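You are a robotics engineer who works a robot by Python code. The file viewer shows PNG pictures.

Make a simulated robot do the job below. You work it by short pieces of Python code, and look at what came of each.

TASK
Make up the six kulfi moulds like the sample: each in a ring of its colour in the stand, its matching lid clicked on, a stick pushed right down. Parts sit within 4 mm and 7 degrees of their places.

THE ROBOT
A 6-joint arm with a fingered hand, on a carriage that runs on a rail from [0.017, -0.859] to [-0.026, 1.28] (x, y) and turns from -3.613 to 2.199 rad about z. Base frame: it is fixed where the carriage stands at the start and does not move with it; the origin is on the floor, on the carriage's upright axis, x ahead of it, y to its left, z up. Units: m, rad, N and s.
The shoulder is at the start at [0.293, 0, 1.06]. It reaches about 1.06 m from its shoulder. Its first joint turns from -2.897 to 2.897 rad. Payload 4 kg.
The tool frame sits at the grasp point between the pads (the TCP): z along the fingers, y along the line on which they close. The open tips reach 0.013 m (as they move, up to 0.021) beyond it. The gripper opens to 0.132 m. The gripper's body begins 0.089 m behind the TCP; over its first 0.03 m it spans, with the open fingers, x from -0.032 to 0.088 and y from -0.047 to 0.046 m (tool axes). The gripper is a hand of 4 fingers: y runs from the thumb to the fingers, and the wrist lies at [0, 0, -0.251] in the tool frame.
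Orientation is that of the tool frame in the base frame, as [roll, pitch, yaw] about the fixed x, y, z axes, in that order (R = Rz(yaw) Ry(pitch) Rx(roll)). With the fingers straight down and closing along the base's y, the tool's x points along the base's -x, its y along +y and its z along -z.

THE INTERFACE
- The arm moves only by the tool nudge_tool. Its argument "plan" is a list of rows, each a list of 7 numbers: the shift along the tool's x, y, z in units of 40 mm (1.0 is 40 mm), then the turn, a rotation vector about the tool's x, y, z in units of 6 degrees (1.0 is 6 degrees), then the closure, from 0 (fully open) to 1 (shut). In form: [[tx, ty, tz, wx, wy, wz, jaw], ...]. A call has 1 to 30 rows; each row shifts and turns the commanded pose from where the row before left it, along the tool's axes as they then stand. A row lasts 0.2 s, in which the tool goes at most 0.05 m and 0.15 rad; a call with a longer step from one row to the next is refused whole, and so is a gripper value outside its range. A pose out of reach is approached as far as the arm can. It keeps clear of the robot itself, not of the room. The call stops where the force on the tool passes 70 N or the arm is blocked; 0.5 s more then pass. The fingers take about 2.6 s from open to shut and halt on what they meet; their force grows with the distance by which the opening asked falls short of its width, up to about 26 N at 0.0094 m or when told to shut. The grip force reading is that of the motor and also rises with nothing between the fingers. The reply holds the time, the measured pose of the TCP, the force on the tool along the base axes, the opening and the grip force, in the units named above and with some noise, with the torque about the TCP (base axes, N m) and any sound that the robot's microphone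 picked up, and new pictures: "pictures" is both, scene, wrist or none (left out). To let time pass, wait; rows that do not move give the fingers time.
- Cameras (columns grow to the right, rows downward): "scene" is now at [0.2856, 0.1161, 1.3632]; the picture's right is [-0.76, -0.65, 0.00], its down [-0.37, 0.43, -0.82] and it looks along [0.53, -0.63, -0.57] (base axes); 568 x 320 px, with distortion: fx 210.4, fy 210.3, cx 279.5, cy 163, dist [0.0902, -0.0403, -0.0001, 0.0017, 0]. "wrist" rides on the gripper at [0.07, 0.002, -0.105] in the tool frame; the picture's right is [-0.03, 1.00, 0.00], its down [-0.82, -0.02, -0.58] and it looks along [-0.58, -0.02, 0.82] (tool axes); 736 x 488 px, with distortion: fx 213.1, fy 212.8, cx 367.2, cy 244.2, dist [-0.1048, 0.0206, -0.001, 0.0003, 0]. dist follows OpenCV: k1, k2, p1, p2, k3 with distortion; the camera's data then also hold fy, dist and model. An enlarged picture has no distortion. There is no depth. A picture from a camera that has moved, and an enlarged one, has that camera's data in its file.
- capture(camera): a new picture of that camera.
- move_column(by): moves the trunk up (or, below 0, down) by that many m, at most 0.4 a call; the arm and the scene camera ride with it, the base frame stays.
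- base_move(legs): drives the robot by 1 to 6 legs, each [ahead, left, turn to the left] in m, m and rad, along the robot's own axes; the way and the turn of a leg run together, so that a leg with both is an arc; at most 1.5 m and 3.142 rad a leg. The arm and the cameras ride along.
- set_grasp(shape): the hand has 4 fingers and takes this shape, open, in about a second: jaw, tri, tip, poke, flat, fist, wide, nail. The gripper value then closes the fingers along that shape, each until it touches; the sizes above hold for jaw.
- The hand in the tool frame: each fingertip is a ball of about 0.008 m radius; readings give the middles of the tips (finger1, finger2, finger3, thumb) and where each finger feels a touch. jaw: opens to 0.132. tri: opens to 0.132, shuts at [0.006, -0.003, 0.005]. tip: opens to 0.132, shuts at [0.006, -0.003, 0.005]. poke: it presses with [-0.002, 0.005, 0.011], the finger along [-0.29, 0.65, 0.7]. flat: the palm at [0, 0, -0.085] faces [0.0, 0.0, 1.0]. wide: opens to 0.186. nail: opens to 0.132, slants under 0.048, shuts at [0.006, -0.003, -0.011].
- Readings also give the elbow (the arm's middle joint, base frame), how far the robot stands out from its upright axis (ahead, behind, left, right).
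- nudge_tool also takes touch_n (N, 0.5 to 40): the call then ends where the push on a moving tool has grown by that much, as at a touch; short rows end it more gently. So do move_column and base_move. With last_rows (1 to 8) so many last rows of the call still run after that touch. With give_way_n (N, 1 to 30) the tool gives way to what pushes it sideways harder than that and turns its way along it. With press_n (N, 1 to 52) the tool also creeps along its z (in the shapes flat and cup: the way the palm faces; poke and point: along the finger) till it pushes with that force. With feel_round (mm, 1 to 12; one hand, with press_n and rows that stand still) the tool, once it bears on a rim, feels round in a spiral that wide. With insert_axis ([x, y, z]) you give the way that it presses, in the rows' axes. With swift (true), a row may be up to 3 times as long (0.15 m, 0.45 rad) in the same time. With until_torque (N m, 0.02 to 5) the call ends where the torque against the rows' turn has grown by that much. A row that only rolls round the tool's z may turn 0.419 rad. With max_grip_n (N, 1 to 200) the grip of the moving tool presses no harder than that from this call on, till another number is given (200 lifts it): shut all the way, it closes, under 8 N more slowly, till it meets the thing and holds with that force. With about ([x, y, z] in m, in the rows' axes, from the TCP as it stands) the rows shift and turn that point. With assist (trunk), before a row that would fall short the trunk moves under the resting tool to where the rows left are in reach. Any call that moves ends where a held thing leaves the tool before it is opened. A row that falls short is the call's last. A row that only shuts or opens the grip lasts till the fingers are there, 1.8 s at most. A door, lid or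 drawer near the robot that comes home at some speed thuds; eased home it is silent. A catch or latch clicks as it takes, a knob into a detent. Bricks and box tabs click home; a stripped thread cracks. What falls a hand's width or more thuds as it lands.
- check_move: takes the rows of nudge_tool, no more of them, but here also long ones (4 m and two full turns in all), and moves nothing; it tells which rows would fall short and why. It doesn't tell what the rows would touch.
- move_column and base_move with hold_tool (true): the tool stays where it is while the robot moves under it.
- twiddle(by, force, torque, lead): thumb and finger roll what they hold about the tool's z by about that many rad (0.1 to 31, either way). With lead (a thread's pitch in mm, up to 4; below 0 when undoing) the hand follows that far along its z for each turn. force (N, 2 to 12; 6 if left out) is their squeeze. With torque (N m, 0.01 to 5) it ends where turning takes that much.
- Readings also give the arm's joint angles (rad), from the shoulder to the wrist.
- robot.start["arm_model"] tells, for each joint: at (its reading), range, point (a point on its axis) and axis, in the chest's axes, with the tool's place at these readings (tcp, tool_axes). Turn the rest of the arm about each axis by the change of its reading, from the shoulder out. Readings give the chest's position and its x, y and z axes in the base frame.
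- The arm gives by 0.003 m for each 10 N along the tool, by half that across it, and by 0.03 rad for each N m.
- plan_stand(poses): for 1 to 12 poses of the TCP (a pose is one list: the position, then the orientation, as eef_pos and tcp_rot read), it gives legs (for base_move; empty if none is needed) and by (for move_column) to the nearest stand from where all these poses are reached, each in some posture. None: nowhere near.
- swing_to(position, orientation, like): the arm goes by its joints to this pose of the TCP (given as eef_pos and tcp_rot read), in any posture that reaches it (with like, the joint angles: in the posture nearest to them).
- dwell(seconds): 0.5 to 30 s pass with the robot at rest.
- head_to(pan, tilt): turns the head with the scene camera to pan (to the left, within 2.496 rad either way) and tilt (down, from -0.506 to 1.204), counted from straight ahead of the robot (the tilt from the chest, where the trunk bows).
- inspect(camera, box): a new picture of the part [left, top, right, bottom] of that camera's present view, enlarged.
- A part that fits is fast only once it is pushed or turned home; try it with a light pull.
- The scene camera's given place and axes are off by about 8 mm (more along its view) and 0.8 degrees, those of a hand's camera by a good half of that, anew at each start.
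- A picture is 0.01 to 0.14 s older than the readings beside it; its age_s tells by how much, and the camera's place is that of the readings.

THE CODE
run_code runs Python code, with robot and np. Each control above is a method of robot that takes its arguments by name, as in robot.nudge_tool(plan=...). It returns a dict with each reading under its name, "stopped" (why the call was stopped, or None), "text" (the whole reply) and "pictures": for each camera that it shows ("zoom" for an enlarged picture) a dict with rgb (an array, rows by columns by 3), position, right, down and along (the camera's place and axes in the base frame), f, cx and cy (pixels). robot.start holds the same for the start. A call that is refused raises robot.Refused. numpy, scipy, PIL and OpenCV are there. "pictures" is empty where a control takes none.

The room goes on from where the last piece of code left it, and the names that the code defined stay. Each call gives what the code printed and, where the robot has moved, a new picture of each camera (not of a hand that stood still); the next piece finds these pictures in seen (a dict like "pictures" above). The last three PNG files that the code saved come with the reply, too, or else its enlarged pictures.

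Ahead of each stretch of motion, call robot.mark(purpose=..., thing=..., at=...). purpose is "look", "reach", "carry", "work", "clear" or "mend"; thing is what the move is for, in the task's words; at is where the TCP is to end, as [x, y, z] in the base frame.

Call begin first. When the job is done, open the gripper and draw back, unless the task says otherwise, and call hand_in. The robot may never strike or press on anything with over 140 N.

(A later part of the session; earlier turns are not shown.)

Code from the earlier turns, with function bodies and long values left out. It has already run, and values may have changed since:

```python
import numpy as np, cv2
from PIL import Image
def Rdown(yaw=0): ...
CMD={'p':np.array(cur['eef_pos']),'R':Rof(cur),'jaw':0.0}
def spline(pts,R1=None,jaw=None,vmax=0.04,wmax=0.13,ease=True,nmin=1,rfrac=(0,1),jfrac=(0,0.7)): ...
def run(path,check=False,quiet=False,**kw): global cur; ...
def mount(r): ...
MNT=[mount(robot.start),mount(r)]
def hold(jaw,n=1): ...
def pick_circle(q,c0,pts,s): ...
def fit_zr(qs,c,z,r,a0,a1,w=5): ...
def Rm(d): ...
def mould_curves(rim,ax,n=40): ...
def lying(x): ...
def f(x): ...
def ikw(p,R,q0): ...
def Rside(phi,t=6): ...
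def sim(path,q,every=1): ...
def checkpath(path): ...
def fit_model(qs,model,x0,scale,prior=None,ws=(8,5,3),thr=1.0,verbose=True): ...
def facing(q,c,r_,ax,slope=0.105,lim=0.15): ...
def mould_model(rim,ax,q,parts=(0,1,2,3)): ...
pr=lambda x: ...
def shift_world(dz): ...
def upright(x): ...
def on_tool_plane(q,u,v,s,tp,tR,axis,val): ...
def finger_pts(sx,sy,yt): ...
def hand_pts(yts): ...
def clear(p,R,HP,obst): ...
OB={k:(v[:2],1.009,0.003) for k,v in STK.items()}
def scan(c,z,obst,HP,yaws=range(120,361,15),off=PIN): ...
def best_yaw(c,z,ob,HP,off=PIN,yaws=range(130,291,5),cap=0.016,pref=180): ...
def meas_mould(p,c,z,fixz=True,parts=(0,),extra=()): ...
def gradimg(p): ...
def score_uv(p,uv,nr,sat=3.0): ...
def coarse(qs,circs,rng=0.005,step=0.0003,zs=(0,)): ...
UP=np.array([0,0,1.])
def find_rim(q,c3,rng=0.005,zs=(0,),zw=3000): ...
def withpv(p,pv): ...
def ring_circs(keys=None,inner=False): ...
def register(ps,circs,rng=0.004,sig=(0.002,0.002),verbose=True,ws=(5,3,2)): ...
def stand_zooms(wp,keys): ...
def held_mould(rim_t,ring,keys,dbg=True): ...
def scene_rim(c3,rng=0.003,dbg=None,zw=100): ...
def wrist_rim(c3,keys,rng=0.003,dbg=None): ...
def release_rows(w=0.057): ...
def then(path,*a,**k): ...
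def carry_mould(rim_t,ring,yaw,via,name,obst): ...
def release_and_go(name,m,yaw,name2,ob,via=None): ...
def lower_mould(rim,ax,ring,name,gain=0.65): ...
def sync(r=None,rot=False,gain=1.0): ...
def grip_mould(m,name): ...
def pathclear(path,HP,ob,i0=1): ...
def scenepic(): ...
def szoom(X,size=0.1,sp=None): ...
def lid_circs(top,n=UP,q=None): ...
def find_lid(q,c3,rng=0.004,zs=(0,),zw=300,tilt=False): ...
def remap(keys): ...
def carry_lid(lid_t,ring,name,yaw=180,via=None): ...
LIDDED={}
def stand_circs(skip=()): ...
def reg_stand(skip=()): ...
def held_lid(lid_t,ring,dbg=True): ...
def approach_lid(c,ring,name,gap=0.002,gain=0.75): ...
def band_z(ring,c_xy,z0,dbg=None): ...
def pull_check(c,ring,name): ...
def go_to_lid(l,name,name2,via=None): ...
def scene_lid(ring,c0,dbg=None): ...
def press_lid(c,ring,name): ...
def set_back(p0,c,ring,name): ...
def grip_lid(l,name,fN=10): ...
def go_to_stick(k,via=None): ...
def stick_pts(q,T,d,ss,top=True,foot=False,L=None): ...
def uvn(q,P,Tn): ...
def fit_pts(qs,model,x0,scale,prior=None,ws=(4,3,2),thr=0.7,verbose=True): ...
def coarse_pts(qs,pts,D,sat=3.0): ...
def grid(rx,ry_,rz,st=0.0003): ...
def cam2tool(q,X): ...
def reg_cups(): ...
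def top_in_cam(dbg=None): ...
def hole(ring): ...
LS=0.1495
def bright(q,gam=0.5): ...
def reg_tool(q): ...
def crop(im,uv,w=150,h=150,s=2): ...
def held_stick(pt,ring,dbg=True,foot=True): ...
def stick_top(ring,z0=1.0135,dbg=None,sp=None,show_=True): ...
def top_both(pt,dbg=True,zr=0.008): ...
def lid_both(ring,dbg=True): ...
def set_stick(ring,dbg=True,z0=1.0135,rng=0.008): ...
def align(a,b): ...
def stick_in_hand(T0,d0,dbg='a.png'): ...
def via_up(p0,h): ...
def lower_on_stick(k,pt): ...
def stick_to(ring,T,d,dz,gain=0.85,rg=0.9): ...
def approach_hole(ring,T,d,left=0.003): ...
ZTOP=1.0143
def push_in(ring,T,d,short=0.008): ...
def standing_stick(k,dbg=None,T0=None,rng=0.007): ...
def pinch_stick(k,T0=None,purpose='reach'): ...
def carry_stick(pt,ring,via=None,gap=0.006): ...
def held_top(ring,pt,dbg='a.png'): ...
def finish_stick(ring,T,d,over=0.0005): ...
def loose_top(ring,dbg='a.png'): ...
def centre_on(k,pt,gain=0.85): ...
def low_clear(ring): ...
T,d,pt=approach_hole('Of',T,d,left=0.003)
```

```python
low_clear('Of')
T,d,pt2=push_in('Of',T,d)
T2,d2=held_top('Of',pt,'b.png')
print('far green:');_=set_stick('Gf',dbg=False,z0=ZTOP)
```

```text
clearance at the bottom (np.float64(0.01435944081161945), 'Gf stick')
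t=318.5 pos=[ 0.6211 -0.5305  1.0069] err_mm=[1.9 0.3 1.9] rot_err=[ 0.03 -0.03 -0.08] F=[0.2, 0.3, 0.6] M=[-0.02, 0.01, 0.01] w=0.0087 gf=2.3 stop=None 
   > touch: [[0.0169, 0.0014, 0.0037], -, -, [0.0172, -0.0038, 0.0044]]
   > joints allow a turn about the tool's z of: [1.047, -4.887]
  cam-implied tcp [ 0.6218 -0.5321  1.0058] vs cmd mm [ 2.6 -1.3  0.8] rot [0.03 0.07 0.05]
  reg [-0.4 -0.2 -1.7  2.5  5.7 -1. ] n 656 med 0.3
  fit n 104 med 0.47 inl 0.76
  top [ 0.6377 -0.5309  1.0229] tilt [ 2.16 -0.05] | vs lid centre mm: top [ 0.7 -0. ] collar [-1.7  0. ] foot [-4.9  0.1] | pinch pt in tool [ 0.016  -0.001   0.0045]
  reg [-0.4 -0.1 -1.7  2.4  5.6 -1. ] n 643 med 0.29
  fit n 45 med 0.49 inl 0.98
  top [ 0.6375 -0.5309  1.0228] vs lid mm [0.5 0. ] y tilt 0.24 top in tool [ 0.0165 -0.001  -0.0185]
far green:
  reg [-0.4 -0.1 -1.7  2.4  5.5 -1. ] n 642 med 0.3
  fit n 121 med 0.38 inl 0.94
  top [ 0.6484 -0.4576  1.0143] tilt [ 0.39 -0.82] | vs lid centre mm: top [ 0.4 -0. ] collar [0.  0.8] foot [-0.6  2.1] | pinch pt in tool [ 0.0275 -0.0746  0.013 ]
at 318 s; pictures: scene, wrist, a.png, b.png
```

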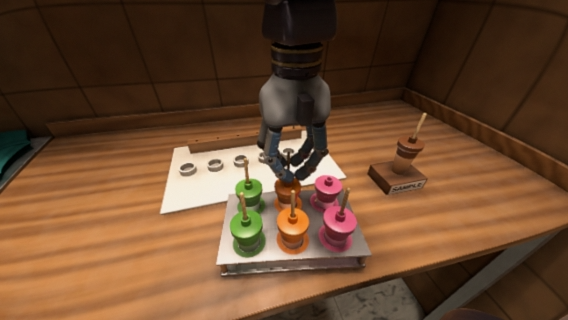

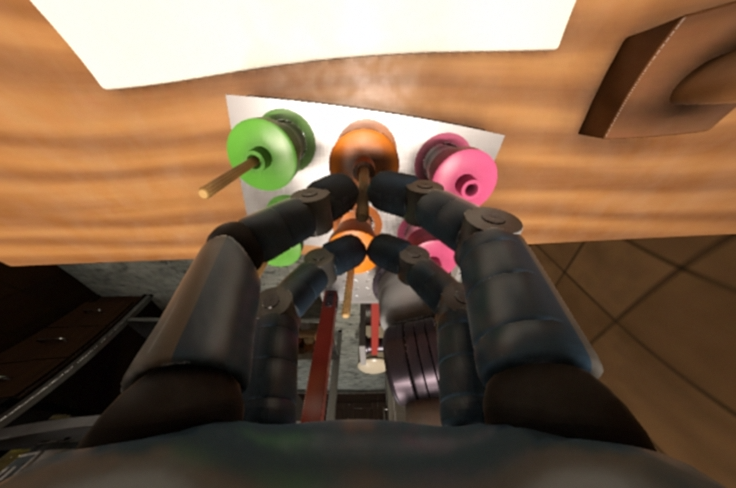

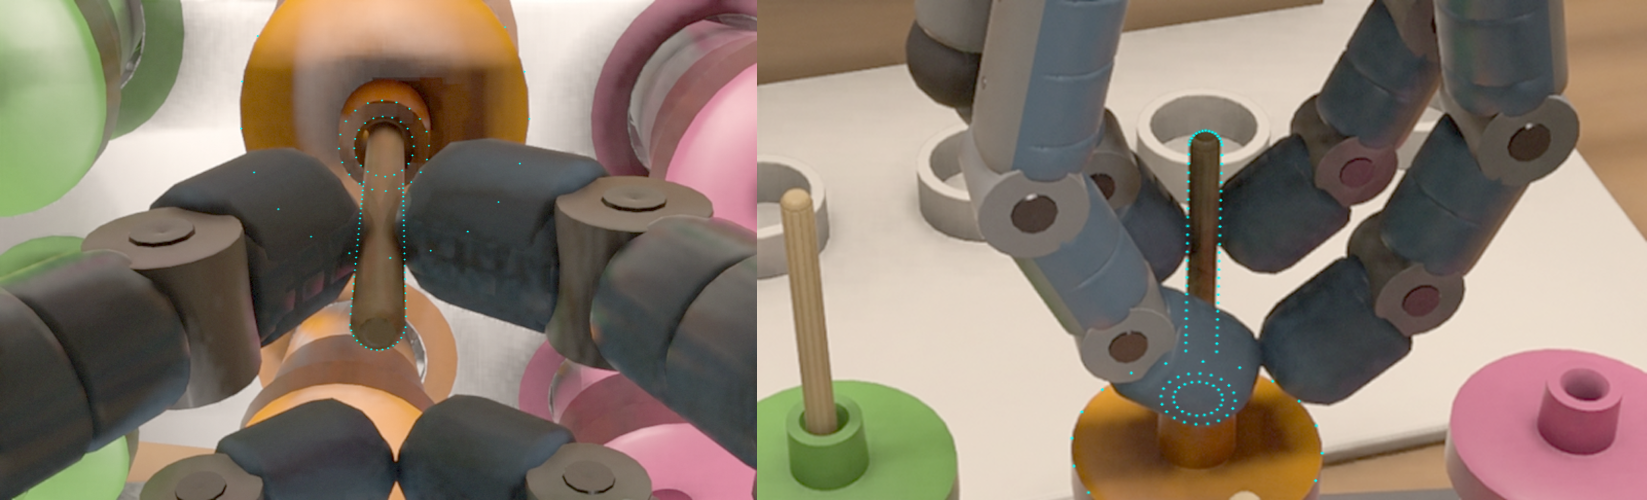

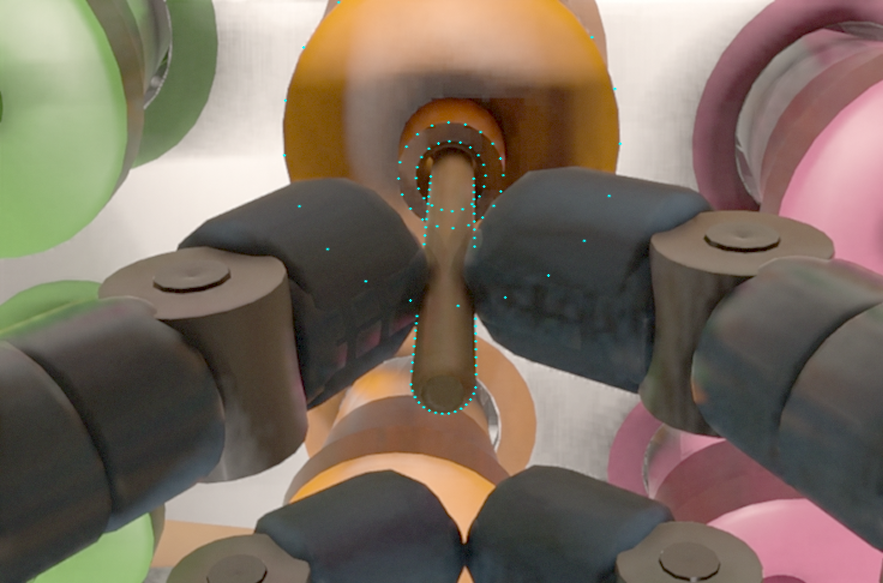

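```python
finish_stick('Of',(T+T2)/2,UP.astype(float))
_=set_stick('Of',z0=ZTOP)
```

```text
shift mm [-0.5  0.  -9. ]
t=320.7 pos=[ 0.6221 -0.5322  0.9974] err_mm=[ 0.8 -0.2  0.6] rot_err=[ 0.03 -0.05 -0.09] F=[-0.3, -0.1, 0.3] M=[0.01, 0.03, -0.02] w=0.0205 gf=0.0 stop=None 
   > mean force: [0.05, -0.09, -0.03]
   > joints allow a turn about the tool's z of: [1.047, -4.887]
  cam-implied tcp [ 0.6223 -0.5323  0.9966] vs cmd mm [ 1.  -0.3 -0.2] rot [-0.02 -0.04  0.03]
  reg [-0.4 -0.2 -1.5  3.6  7.2 -0.5] n 750 med 0.36
  fit n 109 med 0.59 inl 0.97
  top [ 0.6374 -0.5314  1.014 ] tilt [-0.55  0.3 ] | vs lid centre mm: top [ 0.4 -0.5] collar [ 0.9 -0.8] foot [ 1.8 -1.3] | pinch pt in tool [ 0.0164 -0.0006  0.0044]
at 321 s; pictures: scene, wrist, a.png
```

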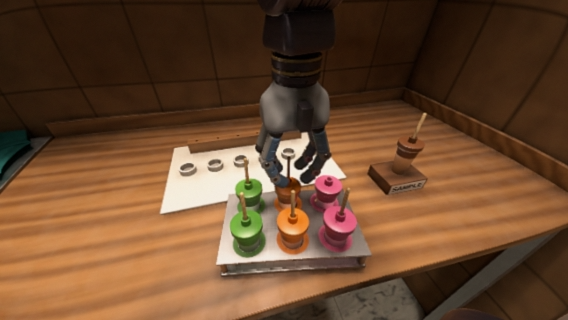

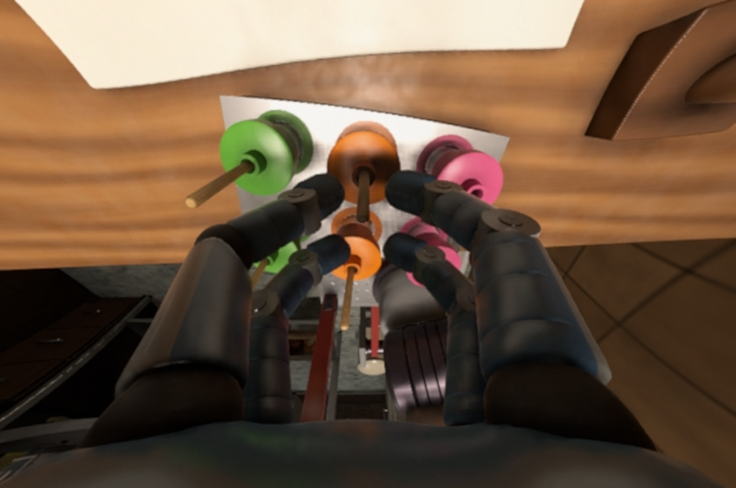

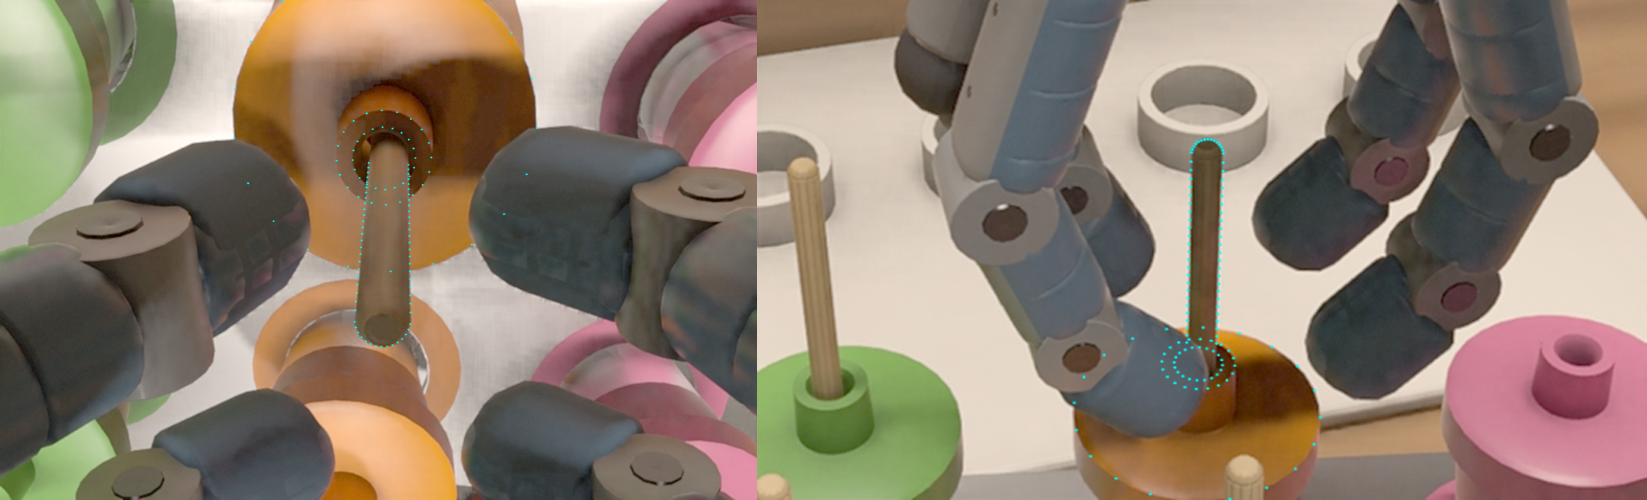

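```python
go_to_stick('st6',via_up)
T,pt=standing_stick('st6','a.png')
```

```text
rows 12 (np.float64(0.012329023506634597), 'Of stick')
t=323.5 pos=[ 0.9246 -0.6316  1.0303] err_mm=[-0.4  1.5 -0.7] rot_err=[-0.15  0.11 -0.06] F=[0.0, -0.6, -0.4] M=[0.01, 0.03, 0.02] w=0.0207 gf=0.1 stop=None 
   > joints allow a turn about the tool's z of: [1.396, -4.538]
  cam-implied tcp [ 0.9249 -0.6316  1.0277] vs cmd mm [-0.1  1.5 -3.3] rot [-0.09  0.07  0.05]
  reg [-1.6  0.1  0.8 -0.8 -1.4 -0.4] n 690 med 0.31
  fit n 74 med 0.37 inl 1.0
  stick [ 0.9424 -0.6325  1.0066] tilt [-0.5  0. ] base y -0.6326 pinch point in tool [0.0192 0.0009 0.0448]
at 324 s; pictures: scene, wrist, a.png
```

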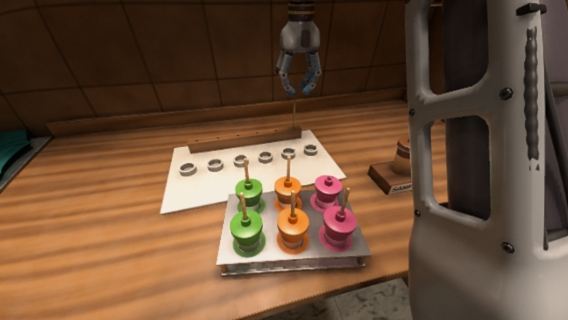

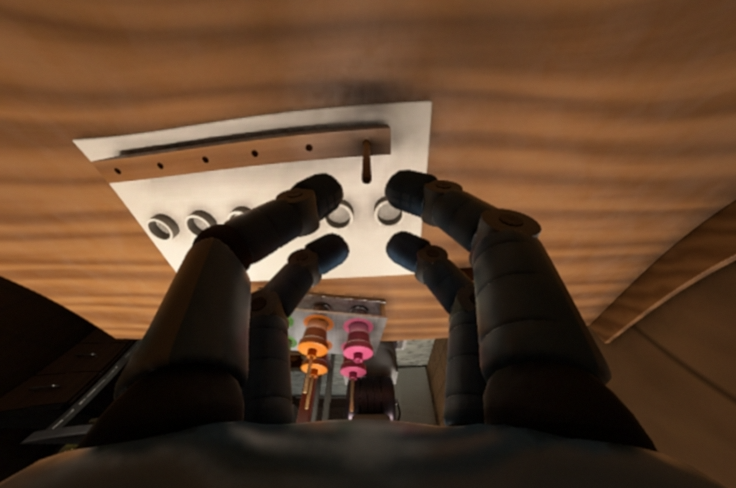

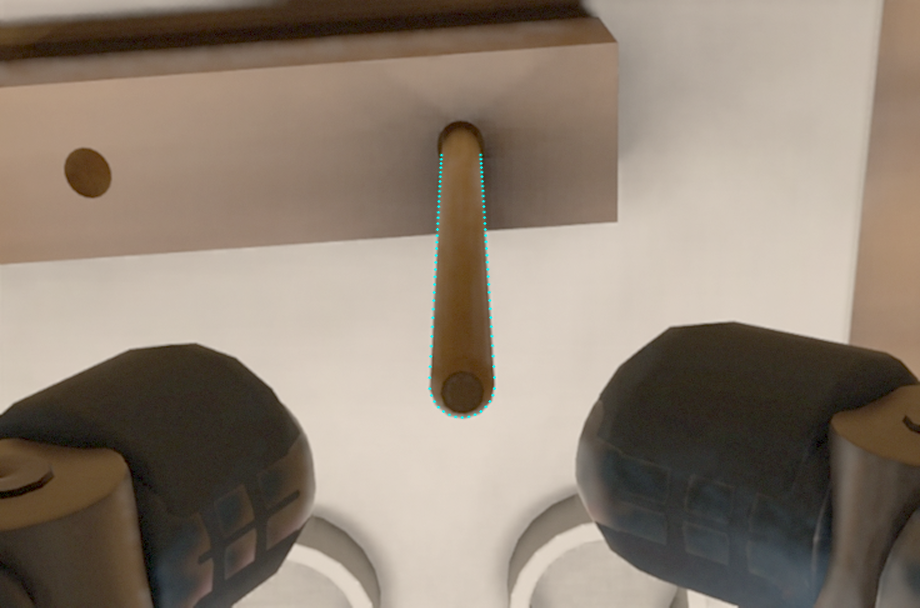

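```python
T,pt=lower_on_stick('st6',np.array([0.0188,0.0003,pt[2]]))
```

```text
t=324.9 pos=[ 0.9251 -0.6339  0.9928] err_mm=[-0.  -1.6  4.9] rot_err=[-0.13 -0.02 -0.07] F=[-0.3, -0.3, -0.4] M=[0.02, -0.02, 0.0] w=0.0181 gf=0.1 stop=None 
   > joints allow a turn about the tool's z of: [1.396, -4.538]
  cam-implied tcp [ 0.9247 -0.6338  0.9912] vs cmd mm [-0.5 -1.5  3.3] rot [-0.07 -0.    0.09]
  reg [-1.8  0.2 -0.4 -0.3 -2.4 -1.6] n 559 med 0.28
  fit n 66 med 0.46 inl 0.89
  stick [ 0.9424 -0.6327  1.0066] tilt [-0.6  0. ] base y -0.6327 pinch point in tool [ 0.0195 -0.0009  0.0071]
at 325 s; pictures: scene, wrist, a.png
```

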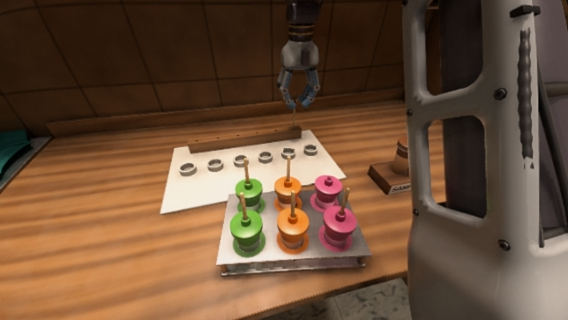

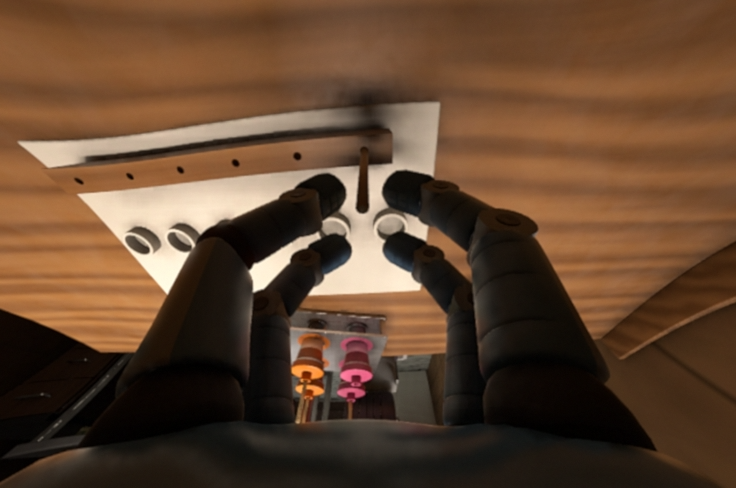

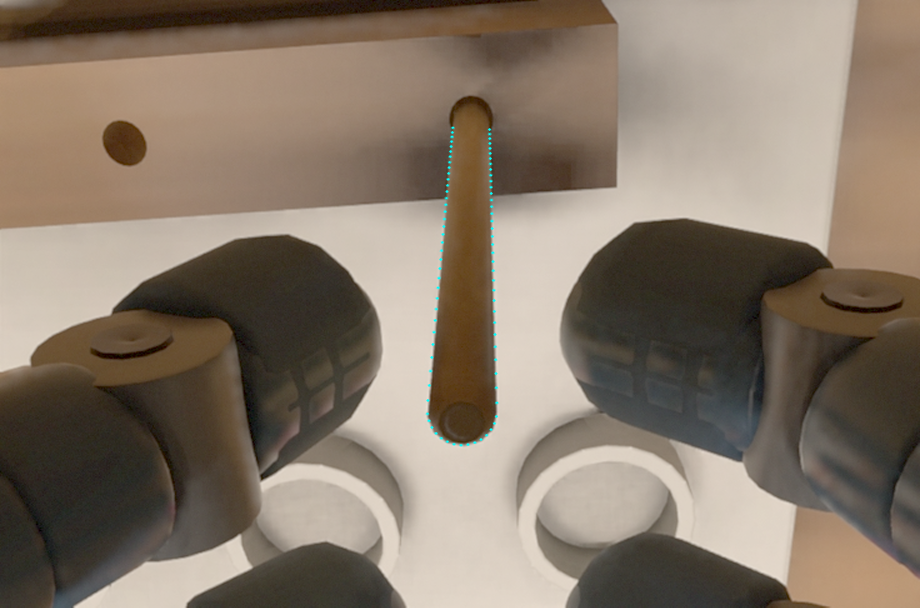

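```python
T,pt=pinch_stick('st6')
```

```text
t=327.0 pos=[ 0.9251 -0.634   0.9927] err_mm=[ 0.4 -0.2  1.5] rot_err=[-0.11 -0.02 -0.09] F=[0.5, -0.2, 0.4] M=[0.0, 0.02, -0.01] w=0.0073 gf=3.6 stop=None 
   > mean force: [0.2, -0.15, -0.01]
   > touch: [[0.0185, 0.0025, 0.0035], -, -, [0.0195, -0.0035, 0.0043]]
   > joints allow a turn about the tool's z of: [1.396, -4.538]
  cam-implied tcp [ 0.9246 -0.6339  0.9912] vs cmd mm [-0.1 -0.1 -0. ] rot [-0.06 -0.02  0.07]
[[0.0179, 0.0089, 0.0037], [-0.0185, 0.0072, 0.0033], [-0.0176, -0.0076, 0.0039], [0.0178, -0.0099, 0.0043]]
  reg [-1.8  0.2 -0.3 -0.6 -3.1 -1.6] n 491 med 0.31
  fit n 77 med 0.43 inl 0.87
  stick [ 0.9422 -0.6332  1.0066] tilt [-0.6 -0.4] base y -0.6325 pinch point in tool [ 0.0194 -0.0006  0.0072]
at 327 s; pictures: scene, wrist, a.png
```

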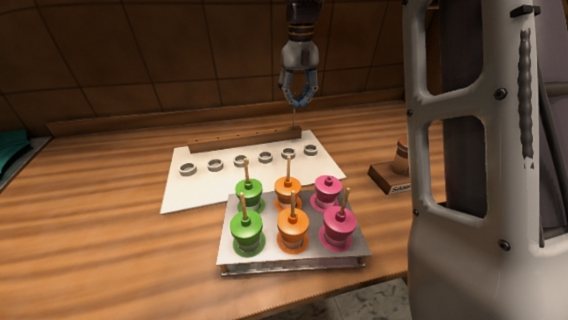

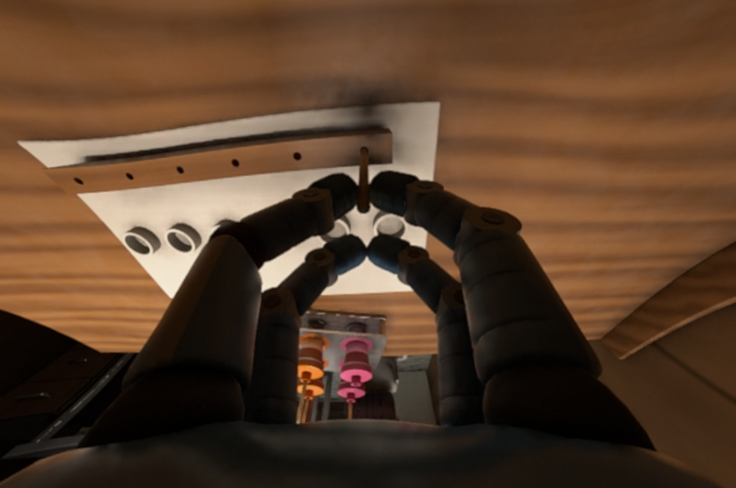

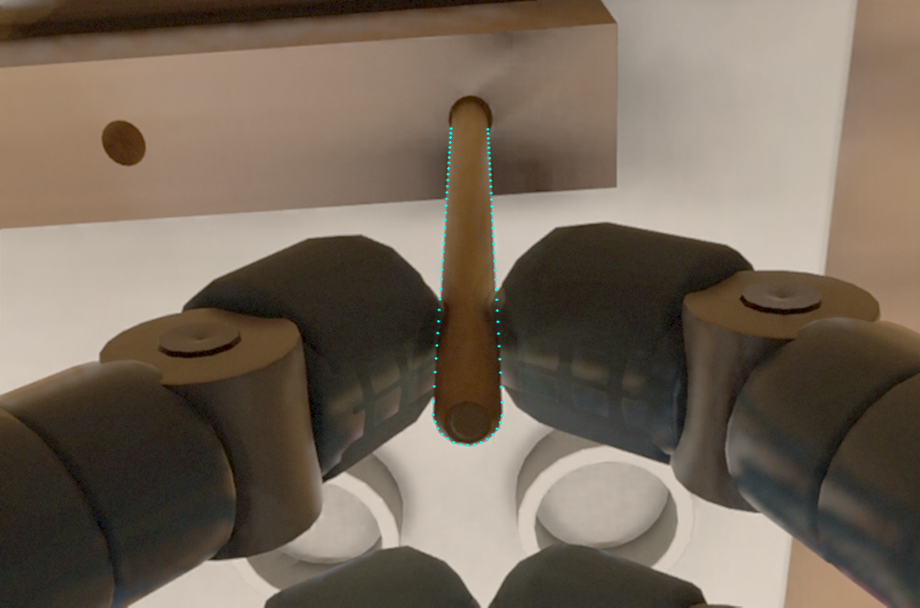

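```python
del OB['st6']
pt=np.array([0.0192,-0.0005,0.0068])
carry_stick(pt,'Pf',gap=0.007)
T,d,pt=held_stick(pt,'Pf')
```

```text
rows 18 clearance (np.float64(0.007299878921084415), 'Pf nub')
t=331.0 pos=[ 0.6004 -0.6078  1.099 ] err_mm=[-3.4  0.2 -0.6] rot_err=[-0.15  0.   -0.06] F=[-0.3, 0.2, -0.2] M=[0.02, 0.0, 0.0] w=0.0068 gf=3.7 stop=None 
   > touch: [[0.0192, 0.002, 0.004], -, -, [0.0192, -0.0037, 0.0045]]
   > joints allow a turn about the tool's z of: [1.396, -4.538]
  cam-implied tcp [ 0.6005 -0.6068  1.0972] vs cmd mm [-3.3  1.2 -2.4] rot [-0.1   0.01 -0.09]
  reg [ 1.3 -1.3 -0.3  1.2  6.7  2.2] n 983 med 0.28
  fit n 154 med 0.23 inl 0.89
  top [ 0.621  -0.6072  1.1137] tilt [0.32 0.32] foot-hole mm [-2.9 -0.6  4.9] axis at hole mm [-2.9 -0.6] pinch in tool [ 0.0197 -0.0007  0.0065]
at 331 s; pictures: scene, wrist, a.png
```

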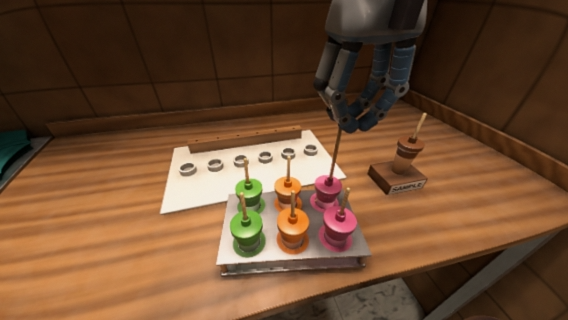

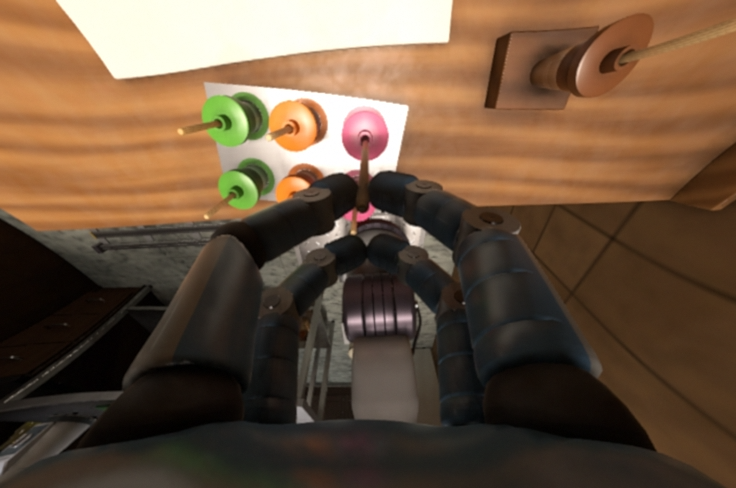

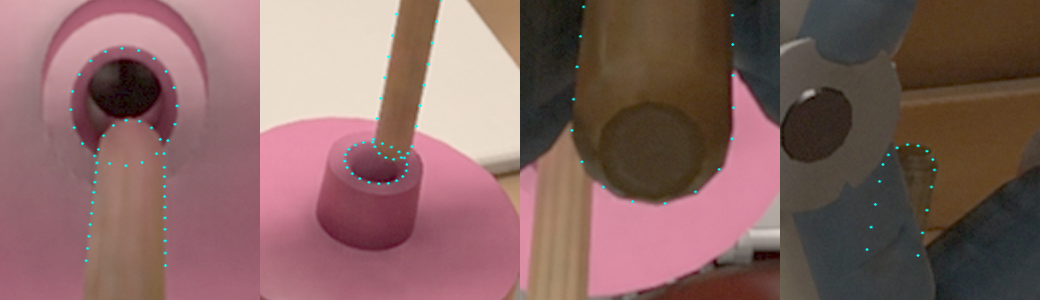

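```python
def approach_hole(ring,T,d,left=0.003,rg=0.9):
    H=hole(ring);dz=(T-d*LS-H)[2]-left
    tgt,Rn=stick_to(ring,T,d,dz,rg=rg)
    robot.mark(purpose='carry',thing='stick',at=list(tgt))
    path=spline([tgt],Rn,vmax=0.005,nmin=2)
    r=run(path,pictures='both');MNT.append(mount(r));sync(r,rot=True)
    return held_stick(pt,ring)
T,d,pt=approach_hole('Pf',T,d,left=0.003,rg=0.5)
```

```text
t=331.8 pos=[ 0.6054 -0.6067  1.0992] err_mm=[ 2.9 -0.   3.9] rot_err=[0.24 0.04 0.08] F=[0.1, -0.5, -0.2] M=[0.02, 0.02, 0.0] w=0.0068 gf=4.5 stop=None 
   > touch: [[0.019, 0.0022, 0.0039], -, -, [0.0189, -0.0044, 0.0028]]
   > joints allow a turn about the tool's z of: [1.396, -4.538]
  cam-implied tcp [ 0.6043 -0.6066  1.0984] vs cmd mm [1.7 0.  3.1] rot [0.31 0.07 0.05]
  reg [ 1.4 -0.6 -2.7  1.4  7.2  0.2] n 955 med 0.31
  fit n 161 med 0.33 inl 0.93
  top [ 0.6247 -0.6064  1.1127] tilt [ 0.13 -0.22] foot-hole mm [1.3 1.6 3.9] axis at hole mm [1.3 1.6] pinch in tool [ 0.0197 -0.0007  0.0064]
at 332 s; pictures: scene, wrist, a.png
```

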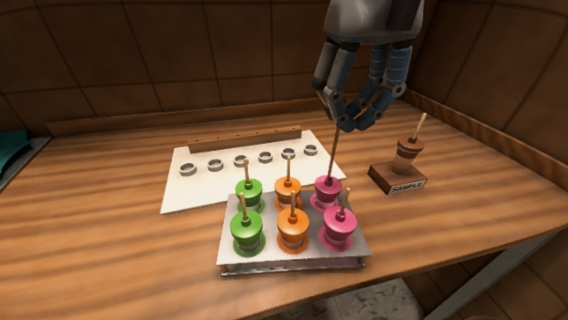

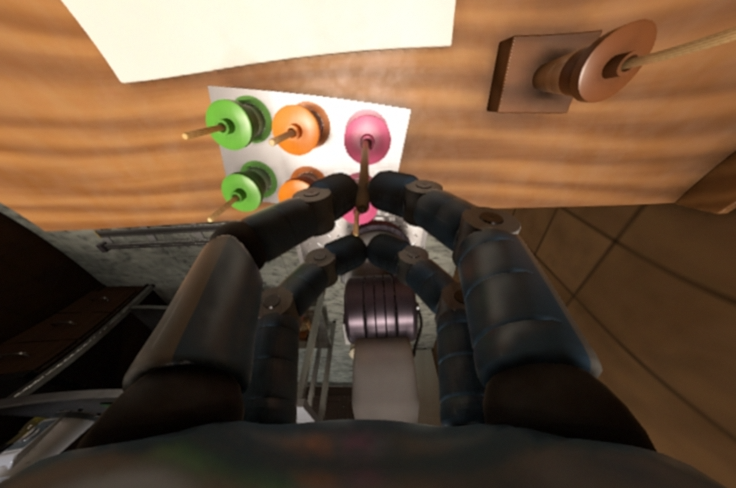

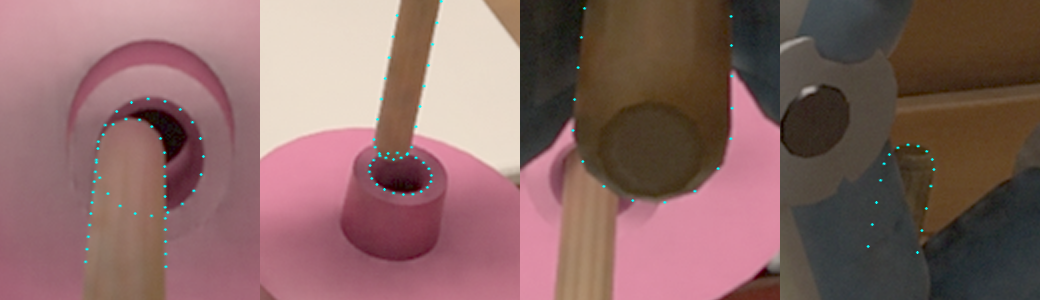

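```python
low_clear('Pf')
T_=T-np.r_[0.2*(T-d*LS-hole('Pf'))[:2],0]
T,d,pt2=push_in('Pf',T_,d)
T2,d2=held_top('Pf',pt,'b.png')
print('far orange:');_=set_stick('Of',dbg=False,z0=ZTOP)
```

```text
clearance at the bottom (np.float64(0.018166230537033243), 'Of stick')
t=336.2 pos=[ 0.6038 -0.6078  1.0097] err_mm=[ 0.8 -0.5  1.6] rot_err=[0.37 0.15 0.07] F=[0.4, -0.3, -0.6] M=[-0.01, 0.0, 0.04] w=0.0068 gf=4.4 stop=None 
   > touch: [[0.019, 0.0022, 0.0046], -, -, [0.0187, -0.0035, 0.0045]]
   > joints allow a turn about the tool's z of: [1.396, -4.538]
  cam-implied tcp [ 0.6014 -0.6072  1.007 ] vs cmd mm [-1.6  0.1 -1.1] rot [0.37 0.24 0.16]
  reg [ 1.7 -0.5 -1.1  1.7  6.6 -2. ] n 782 med 0.29
  fit n 102 med 0.57 inl 0.71
  top [ 0.6223 -0.6066  1.0228] tilt [0.98 0.05] | vs lid centre mm: top [-0.7  0.8] collar [-1.8  0.8] foot [-3.2  0.7] | pinch pt in tool [ 0.0195 -0.0007  0.0064]
  reg [ 1.7 -0.5 -1.1  1.6  6.6 -2.1] n 777 med 0.29
  fit n 50 med 0.42 inl 0.98
  top [ 0.6222 -0.6066  1.0228] vs lid mm [-0.8  0.9] y tilt 0.03 top in tool [ 0.0196 -0.0009 -0.0166]
far orange:
  reg [ 1.7 -0.5 -1.1  1.6  6.6 -2.1] n 779 med 0.29
  fit n 113 med 0.55 inl 0.98
  top [ 0.6375 -0.5313  1.0143] tilt [0.29 0.2 ] | vs lid centre mm: top [ 0.4 -0.4] collar [ 0.2 -0.6] foot [-0.3 -0.9] | pinch pt in tool [ 0.035  -0.0758  0.0154]
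at 336 s; pictures: scene, wrist, a.png, b.png
```

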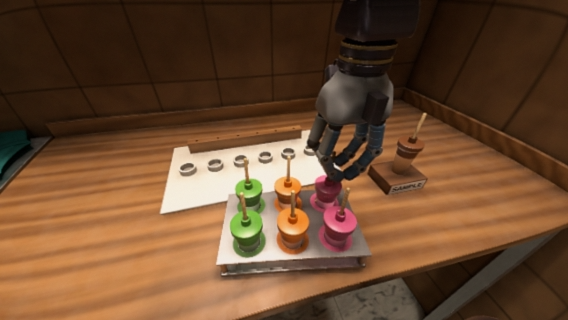

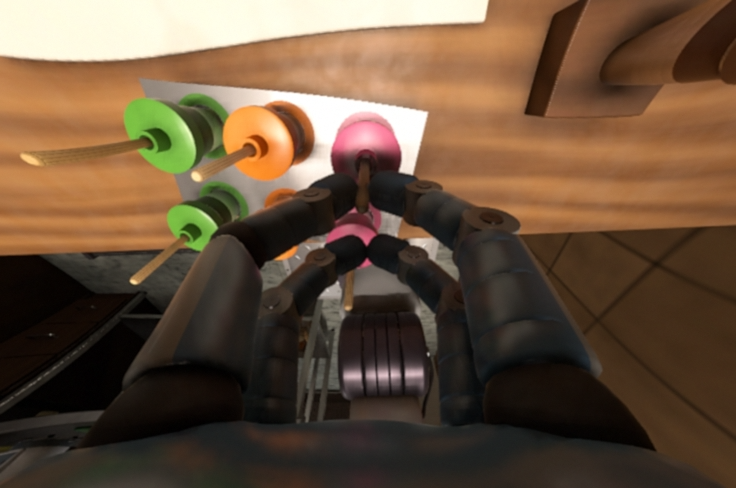

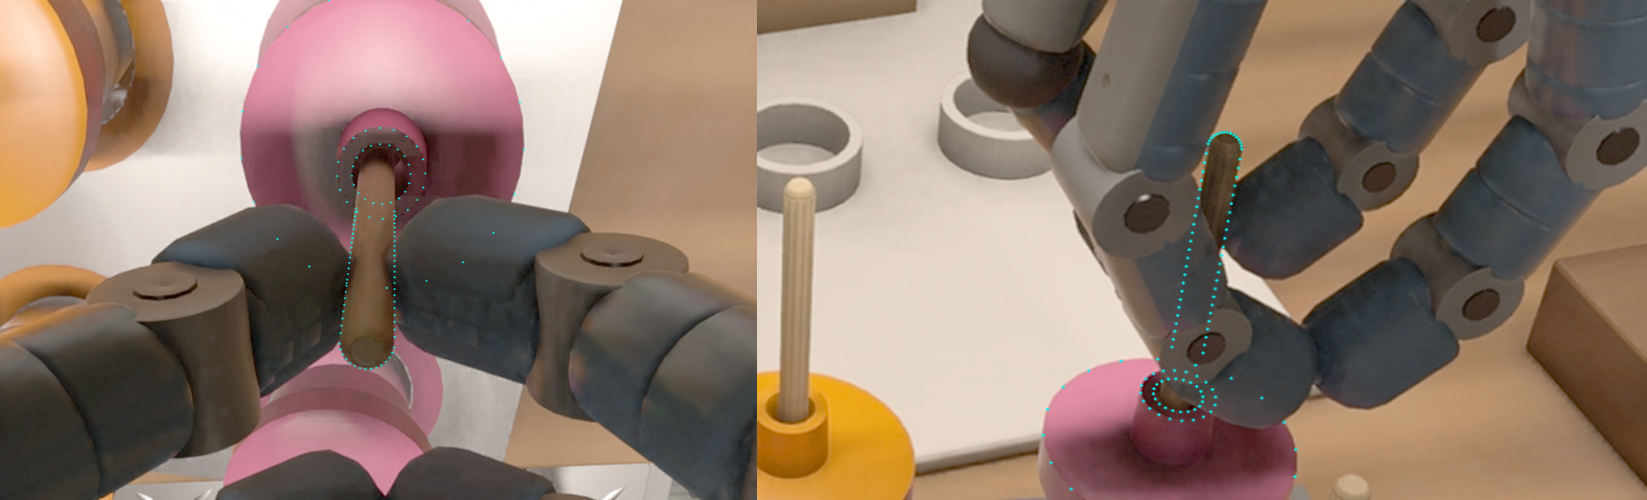

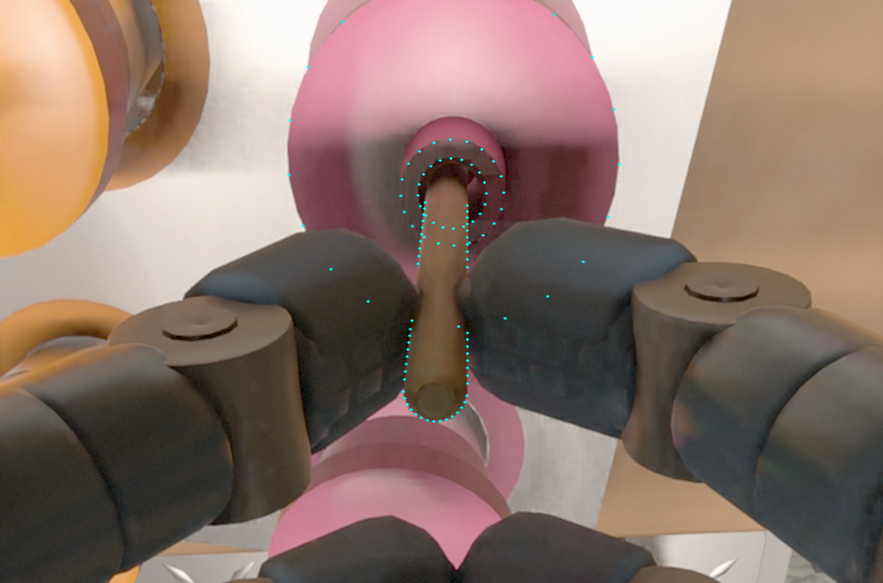

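```python
Tm=(T+T2)/2;Tm[:2]=hole('Pf')[:2]+0.6*(Tm-hole('Pf'))[:2]
finish_stick('Pf',Tm,UP.astype(float))
_=loose_top('Pf')
```

```text
shift mm [ 0.4 -0.4 -9. ]
t=338.6 pos=[ 0.6045 -0.6071  0.9989] err_mm=[2.7 0.5 0.9] rot_err=[0.27 0.09 0.03] F=[0.1, 0.5, -0.5] M=[0.01, 0.01, 0.03] w=0.02 gf=0.1 stop=None 
   > mean force: [-0.05, -0.21, 0.14]
   > joints allow a turn about the tool's z of: [1.396, -4.538]
  cam-implied tcp [ 0.6047 -0.6062  0.9984] vs cmd mm [2.9 1.5 0.3] rot [0.23 0.16 0.03]
  reg [ 0.1 -1.9 -2.1  3.1  6.7 -0.5] n 828 med 0.24
  fit n 55 med 0.6 inl 0.89
  top vs lid mm [1.4 0.1] y tilt -0.23
at 339 s; pictures: scene, wrist, a.png
```

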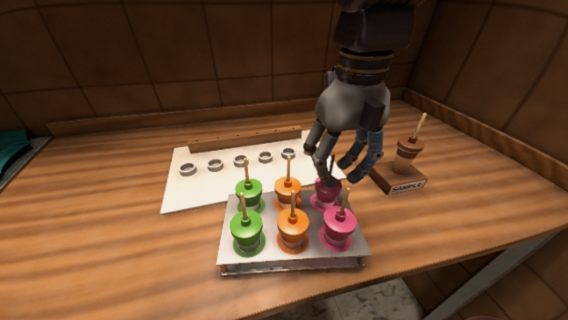

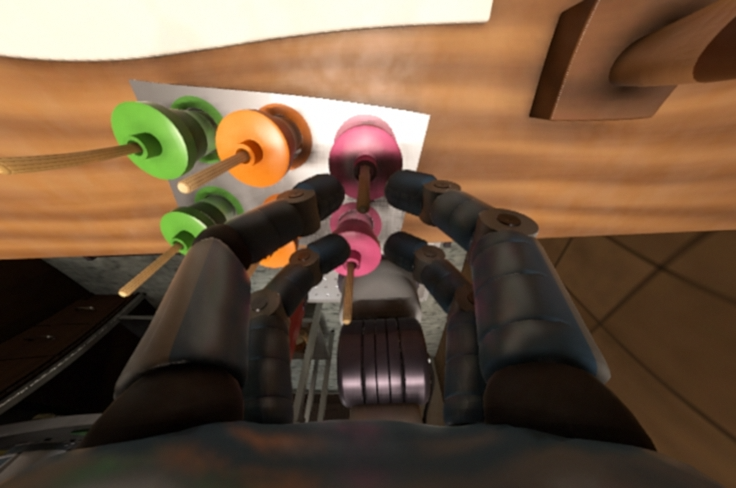

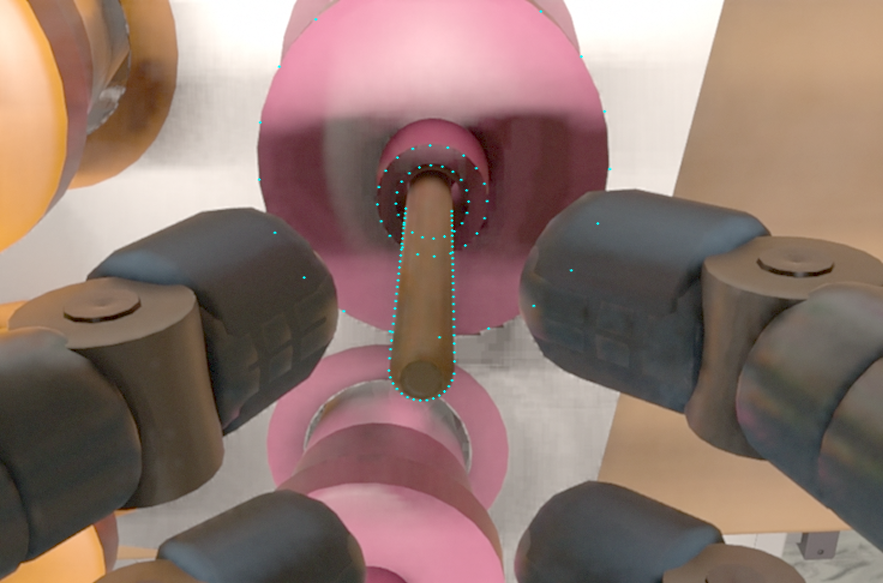

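```python
p0=CMD['p'].copy();end=np.array([0.60,-0.66,1.14])
robot.mark(purpose='clear',thing='kulfi moulds',at=list(end))
path=spline([p0+[0,0,0.045],p0+[0,-0.015,0.09],end],Rdown(180),jaw=0.0,vmax=0.022,jfrac=(0.3,1.0))
ob=dict(OB);ob['sample']=(np.array([0.688,-0.827]),1.036,0.03)
print(len(path),min(clear(p,R,hand_pts([[max(0.02,(1-j)*0.132)]]*4),ob) for p,R,j in path))
r=run(path,check=True,pictures='both');MNT.append(mount(r));sync(r,rot=True)
```

```text
10 (np.float64(0.007187775452022968), 'Pf stick')
t=341.1 pos=[ 0.5992 -0.6618  1.1426] err_mm=[-0.8 -1.8  2.6] rot_err=[-0.09 -0.17 -0.11] F=[0.5, -0.2, 0.4] M=[0.0, 0.01, 0.01] w=0.0606 gf=0.1 stop=None 
   > joints allow a turn about the tool's z of: [1.571, -4.363]
  cam-implied tcp [ 0.5981 -0.6622  1.141 ] vs cmd mm [-1.9 -2.2  1. ] rot [-0.03 -0.02  0.01]
at 341 s; pictures: scene, wrist
```

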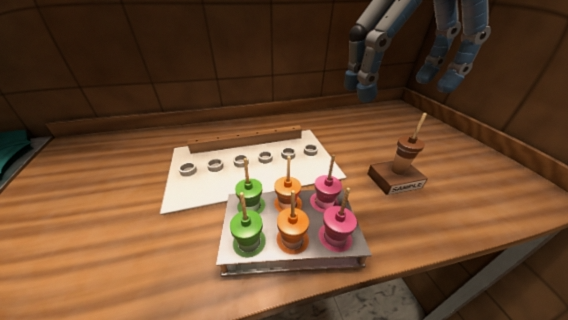

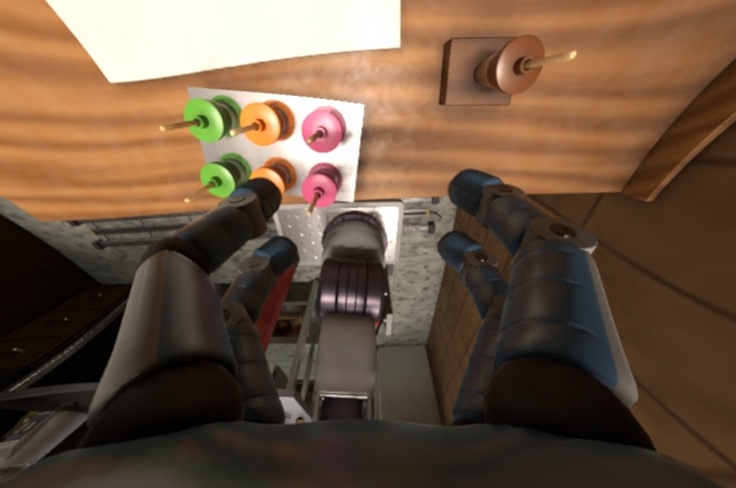

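```python
ims=[]
for ring in ['Gf','Of','Pf','Gn','On','Pn']:
    print(ring)
    try:
        if ring!='On':
            _=set_stick(ring,dbg=True,z0=ZTOP,rng=0.004);ims.append(cv2.resize(np.array(Image.open('a.png')),None,fx=0.5,fy=0.5))
        else: stick_top(ring,z0=ZTOP)
        scene_lid(ring,LIDDED[ring][0])
    except Exception as e: print('  err',e)
w=min(i.shape[1] for i in ims);Image.fromarray(np.vstack([i[:,:w] for i in ims])).save('a.png')
s=bright(szoom(np.array([0.595,-0.525,0.94]),0.2));Image.fromarray(cv2.resize(s['rgb'],None,fx=2.2,fy=2.2,interpolation=cv2.INTER_CUBIC)).save('b.png')
s=bright(szoom(np.array([0.688,-0.827,0.95]),0.2));Image.fromarray(cv2.resize(s['rgb'],None,fx=1.5,fy=1.5,interpolation=cv2.INTER_CUBIC)).save('c.png')
```

```text
Gf
  reg [ 2.1 -1.3 -1.3  1.8  6.6 -0.3] n 1313 med 0.28
  fit n 113 med 0.38 inl 0.88
  top [ 0.6486 -0.4576  1.0142] tilt [ 0.49 -0.86] | vs lid centre mm: top [ 0.6 -0. ] collar [0.2 0.8] foot [-0.6  2.2] | pinch pt in tool [ 0.0497 -0.2058  0.1488]
  fit n 117 med 0.13 inl 0.92
  lid on Gf [ 0.648  -0.4575  0.9462] off [-0.2  0.8] tilt [-0.3 -0. ]
Of
  reg [ 2.1 -1.3 -1.4  1.9  6.6 -0.4] n 1347 med 0.29
  fit n 116 med 0.37 inl 0.99
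  top [ 0.6376 -0.5314  1.0142] tilt [0.35 0.28] | vs lid centre mm: top [ 0.6 -0.5] collar [ 0.2 -0.8] foot [-0.3 -1.2] | pinch pt in tool [ 0.0388 -0.1316  0.1488]
  fit n 122 med 0.17 inl 0.93
  lid on Of [ 0.6371 -0.5308  0.9462] off [1.  1.5] tilt [-0.2 -0.1]
Pf
  reg [ 2.1 -1.3 -1.3  1.9  6.6 -0.4] n 1334 med 0.28
  fit n 117 med 0.35 inl 0.97
  top [ 0.6242 -0.6074  1.0143] tilt [ 0.61 -0.29] | vs lid centre mm: top [1.2 0.1] collar [0.6 0.3] foot [-0.4  0.8] | pinch pt in tool [ 0.0253 -0.0558  0.1487]
  fit n 126 med 0.16 inl 0.92
  lid on Pf [ 0.6232 -0.6075  0.9462] off [-0.5 -1.3] tilt [-0.2  0.1]
Gn
  reg [ 2.1 -1.3 -1.3  1.8  6.5 -0.4] n 1338 med 0.29
  fit n 107 med 0.36 inl 0.9
  top [ 0.5697 -0.4445  1.0143] tilt [0.33 0.09] | vs lid centre mm: top [0.1 0. ] collar [-0.2 -0.1] foot [-0.8 -0.2] | pinch pt in tool [-0.0291 -0.2186  0.1493]
  fit n 123 med 0.23 inl 0.91
  lid on Gn [ 0.5696 -0.4447  0.9462] off [0.4 0.6] tilt [-0.3 -0.1]
On
On stick top [ 0.5576 -0.516   1.0139]
  fit n 120 med 0.19 inl 0.92
  lid on On [ 0.5577 -0.518   0.9462] off [0.6 1.3] tilt [-0.3  0.1]
Pn
  reg [ 2.1 -1.3 -1.3  1.9  6.5 -0.4] n 1334 med 0.28
  fit n 120 med 0.36 inl 0.93
  top [ 0.5448 -0.5932  1.0143] tilt [ 4.09 -3.12] | vs lid centre mm: top [ 0.2 -0.3] collar [-3.7  2.7] foot [-10.5   7.8] | pinch pt in tool [-0.0555 -0.0711  0.1491]
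  fit n 118 med 0.22 inl 0.91
  lid on Pn [ 0.5447 -0.593   0.9462] off [-0.1  0.3] tilt [-0.2  0.3]
at 342 s; pictures: a.png, b.png, c.png
```

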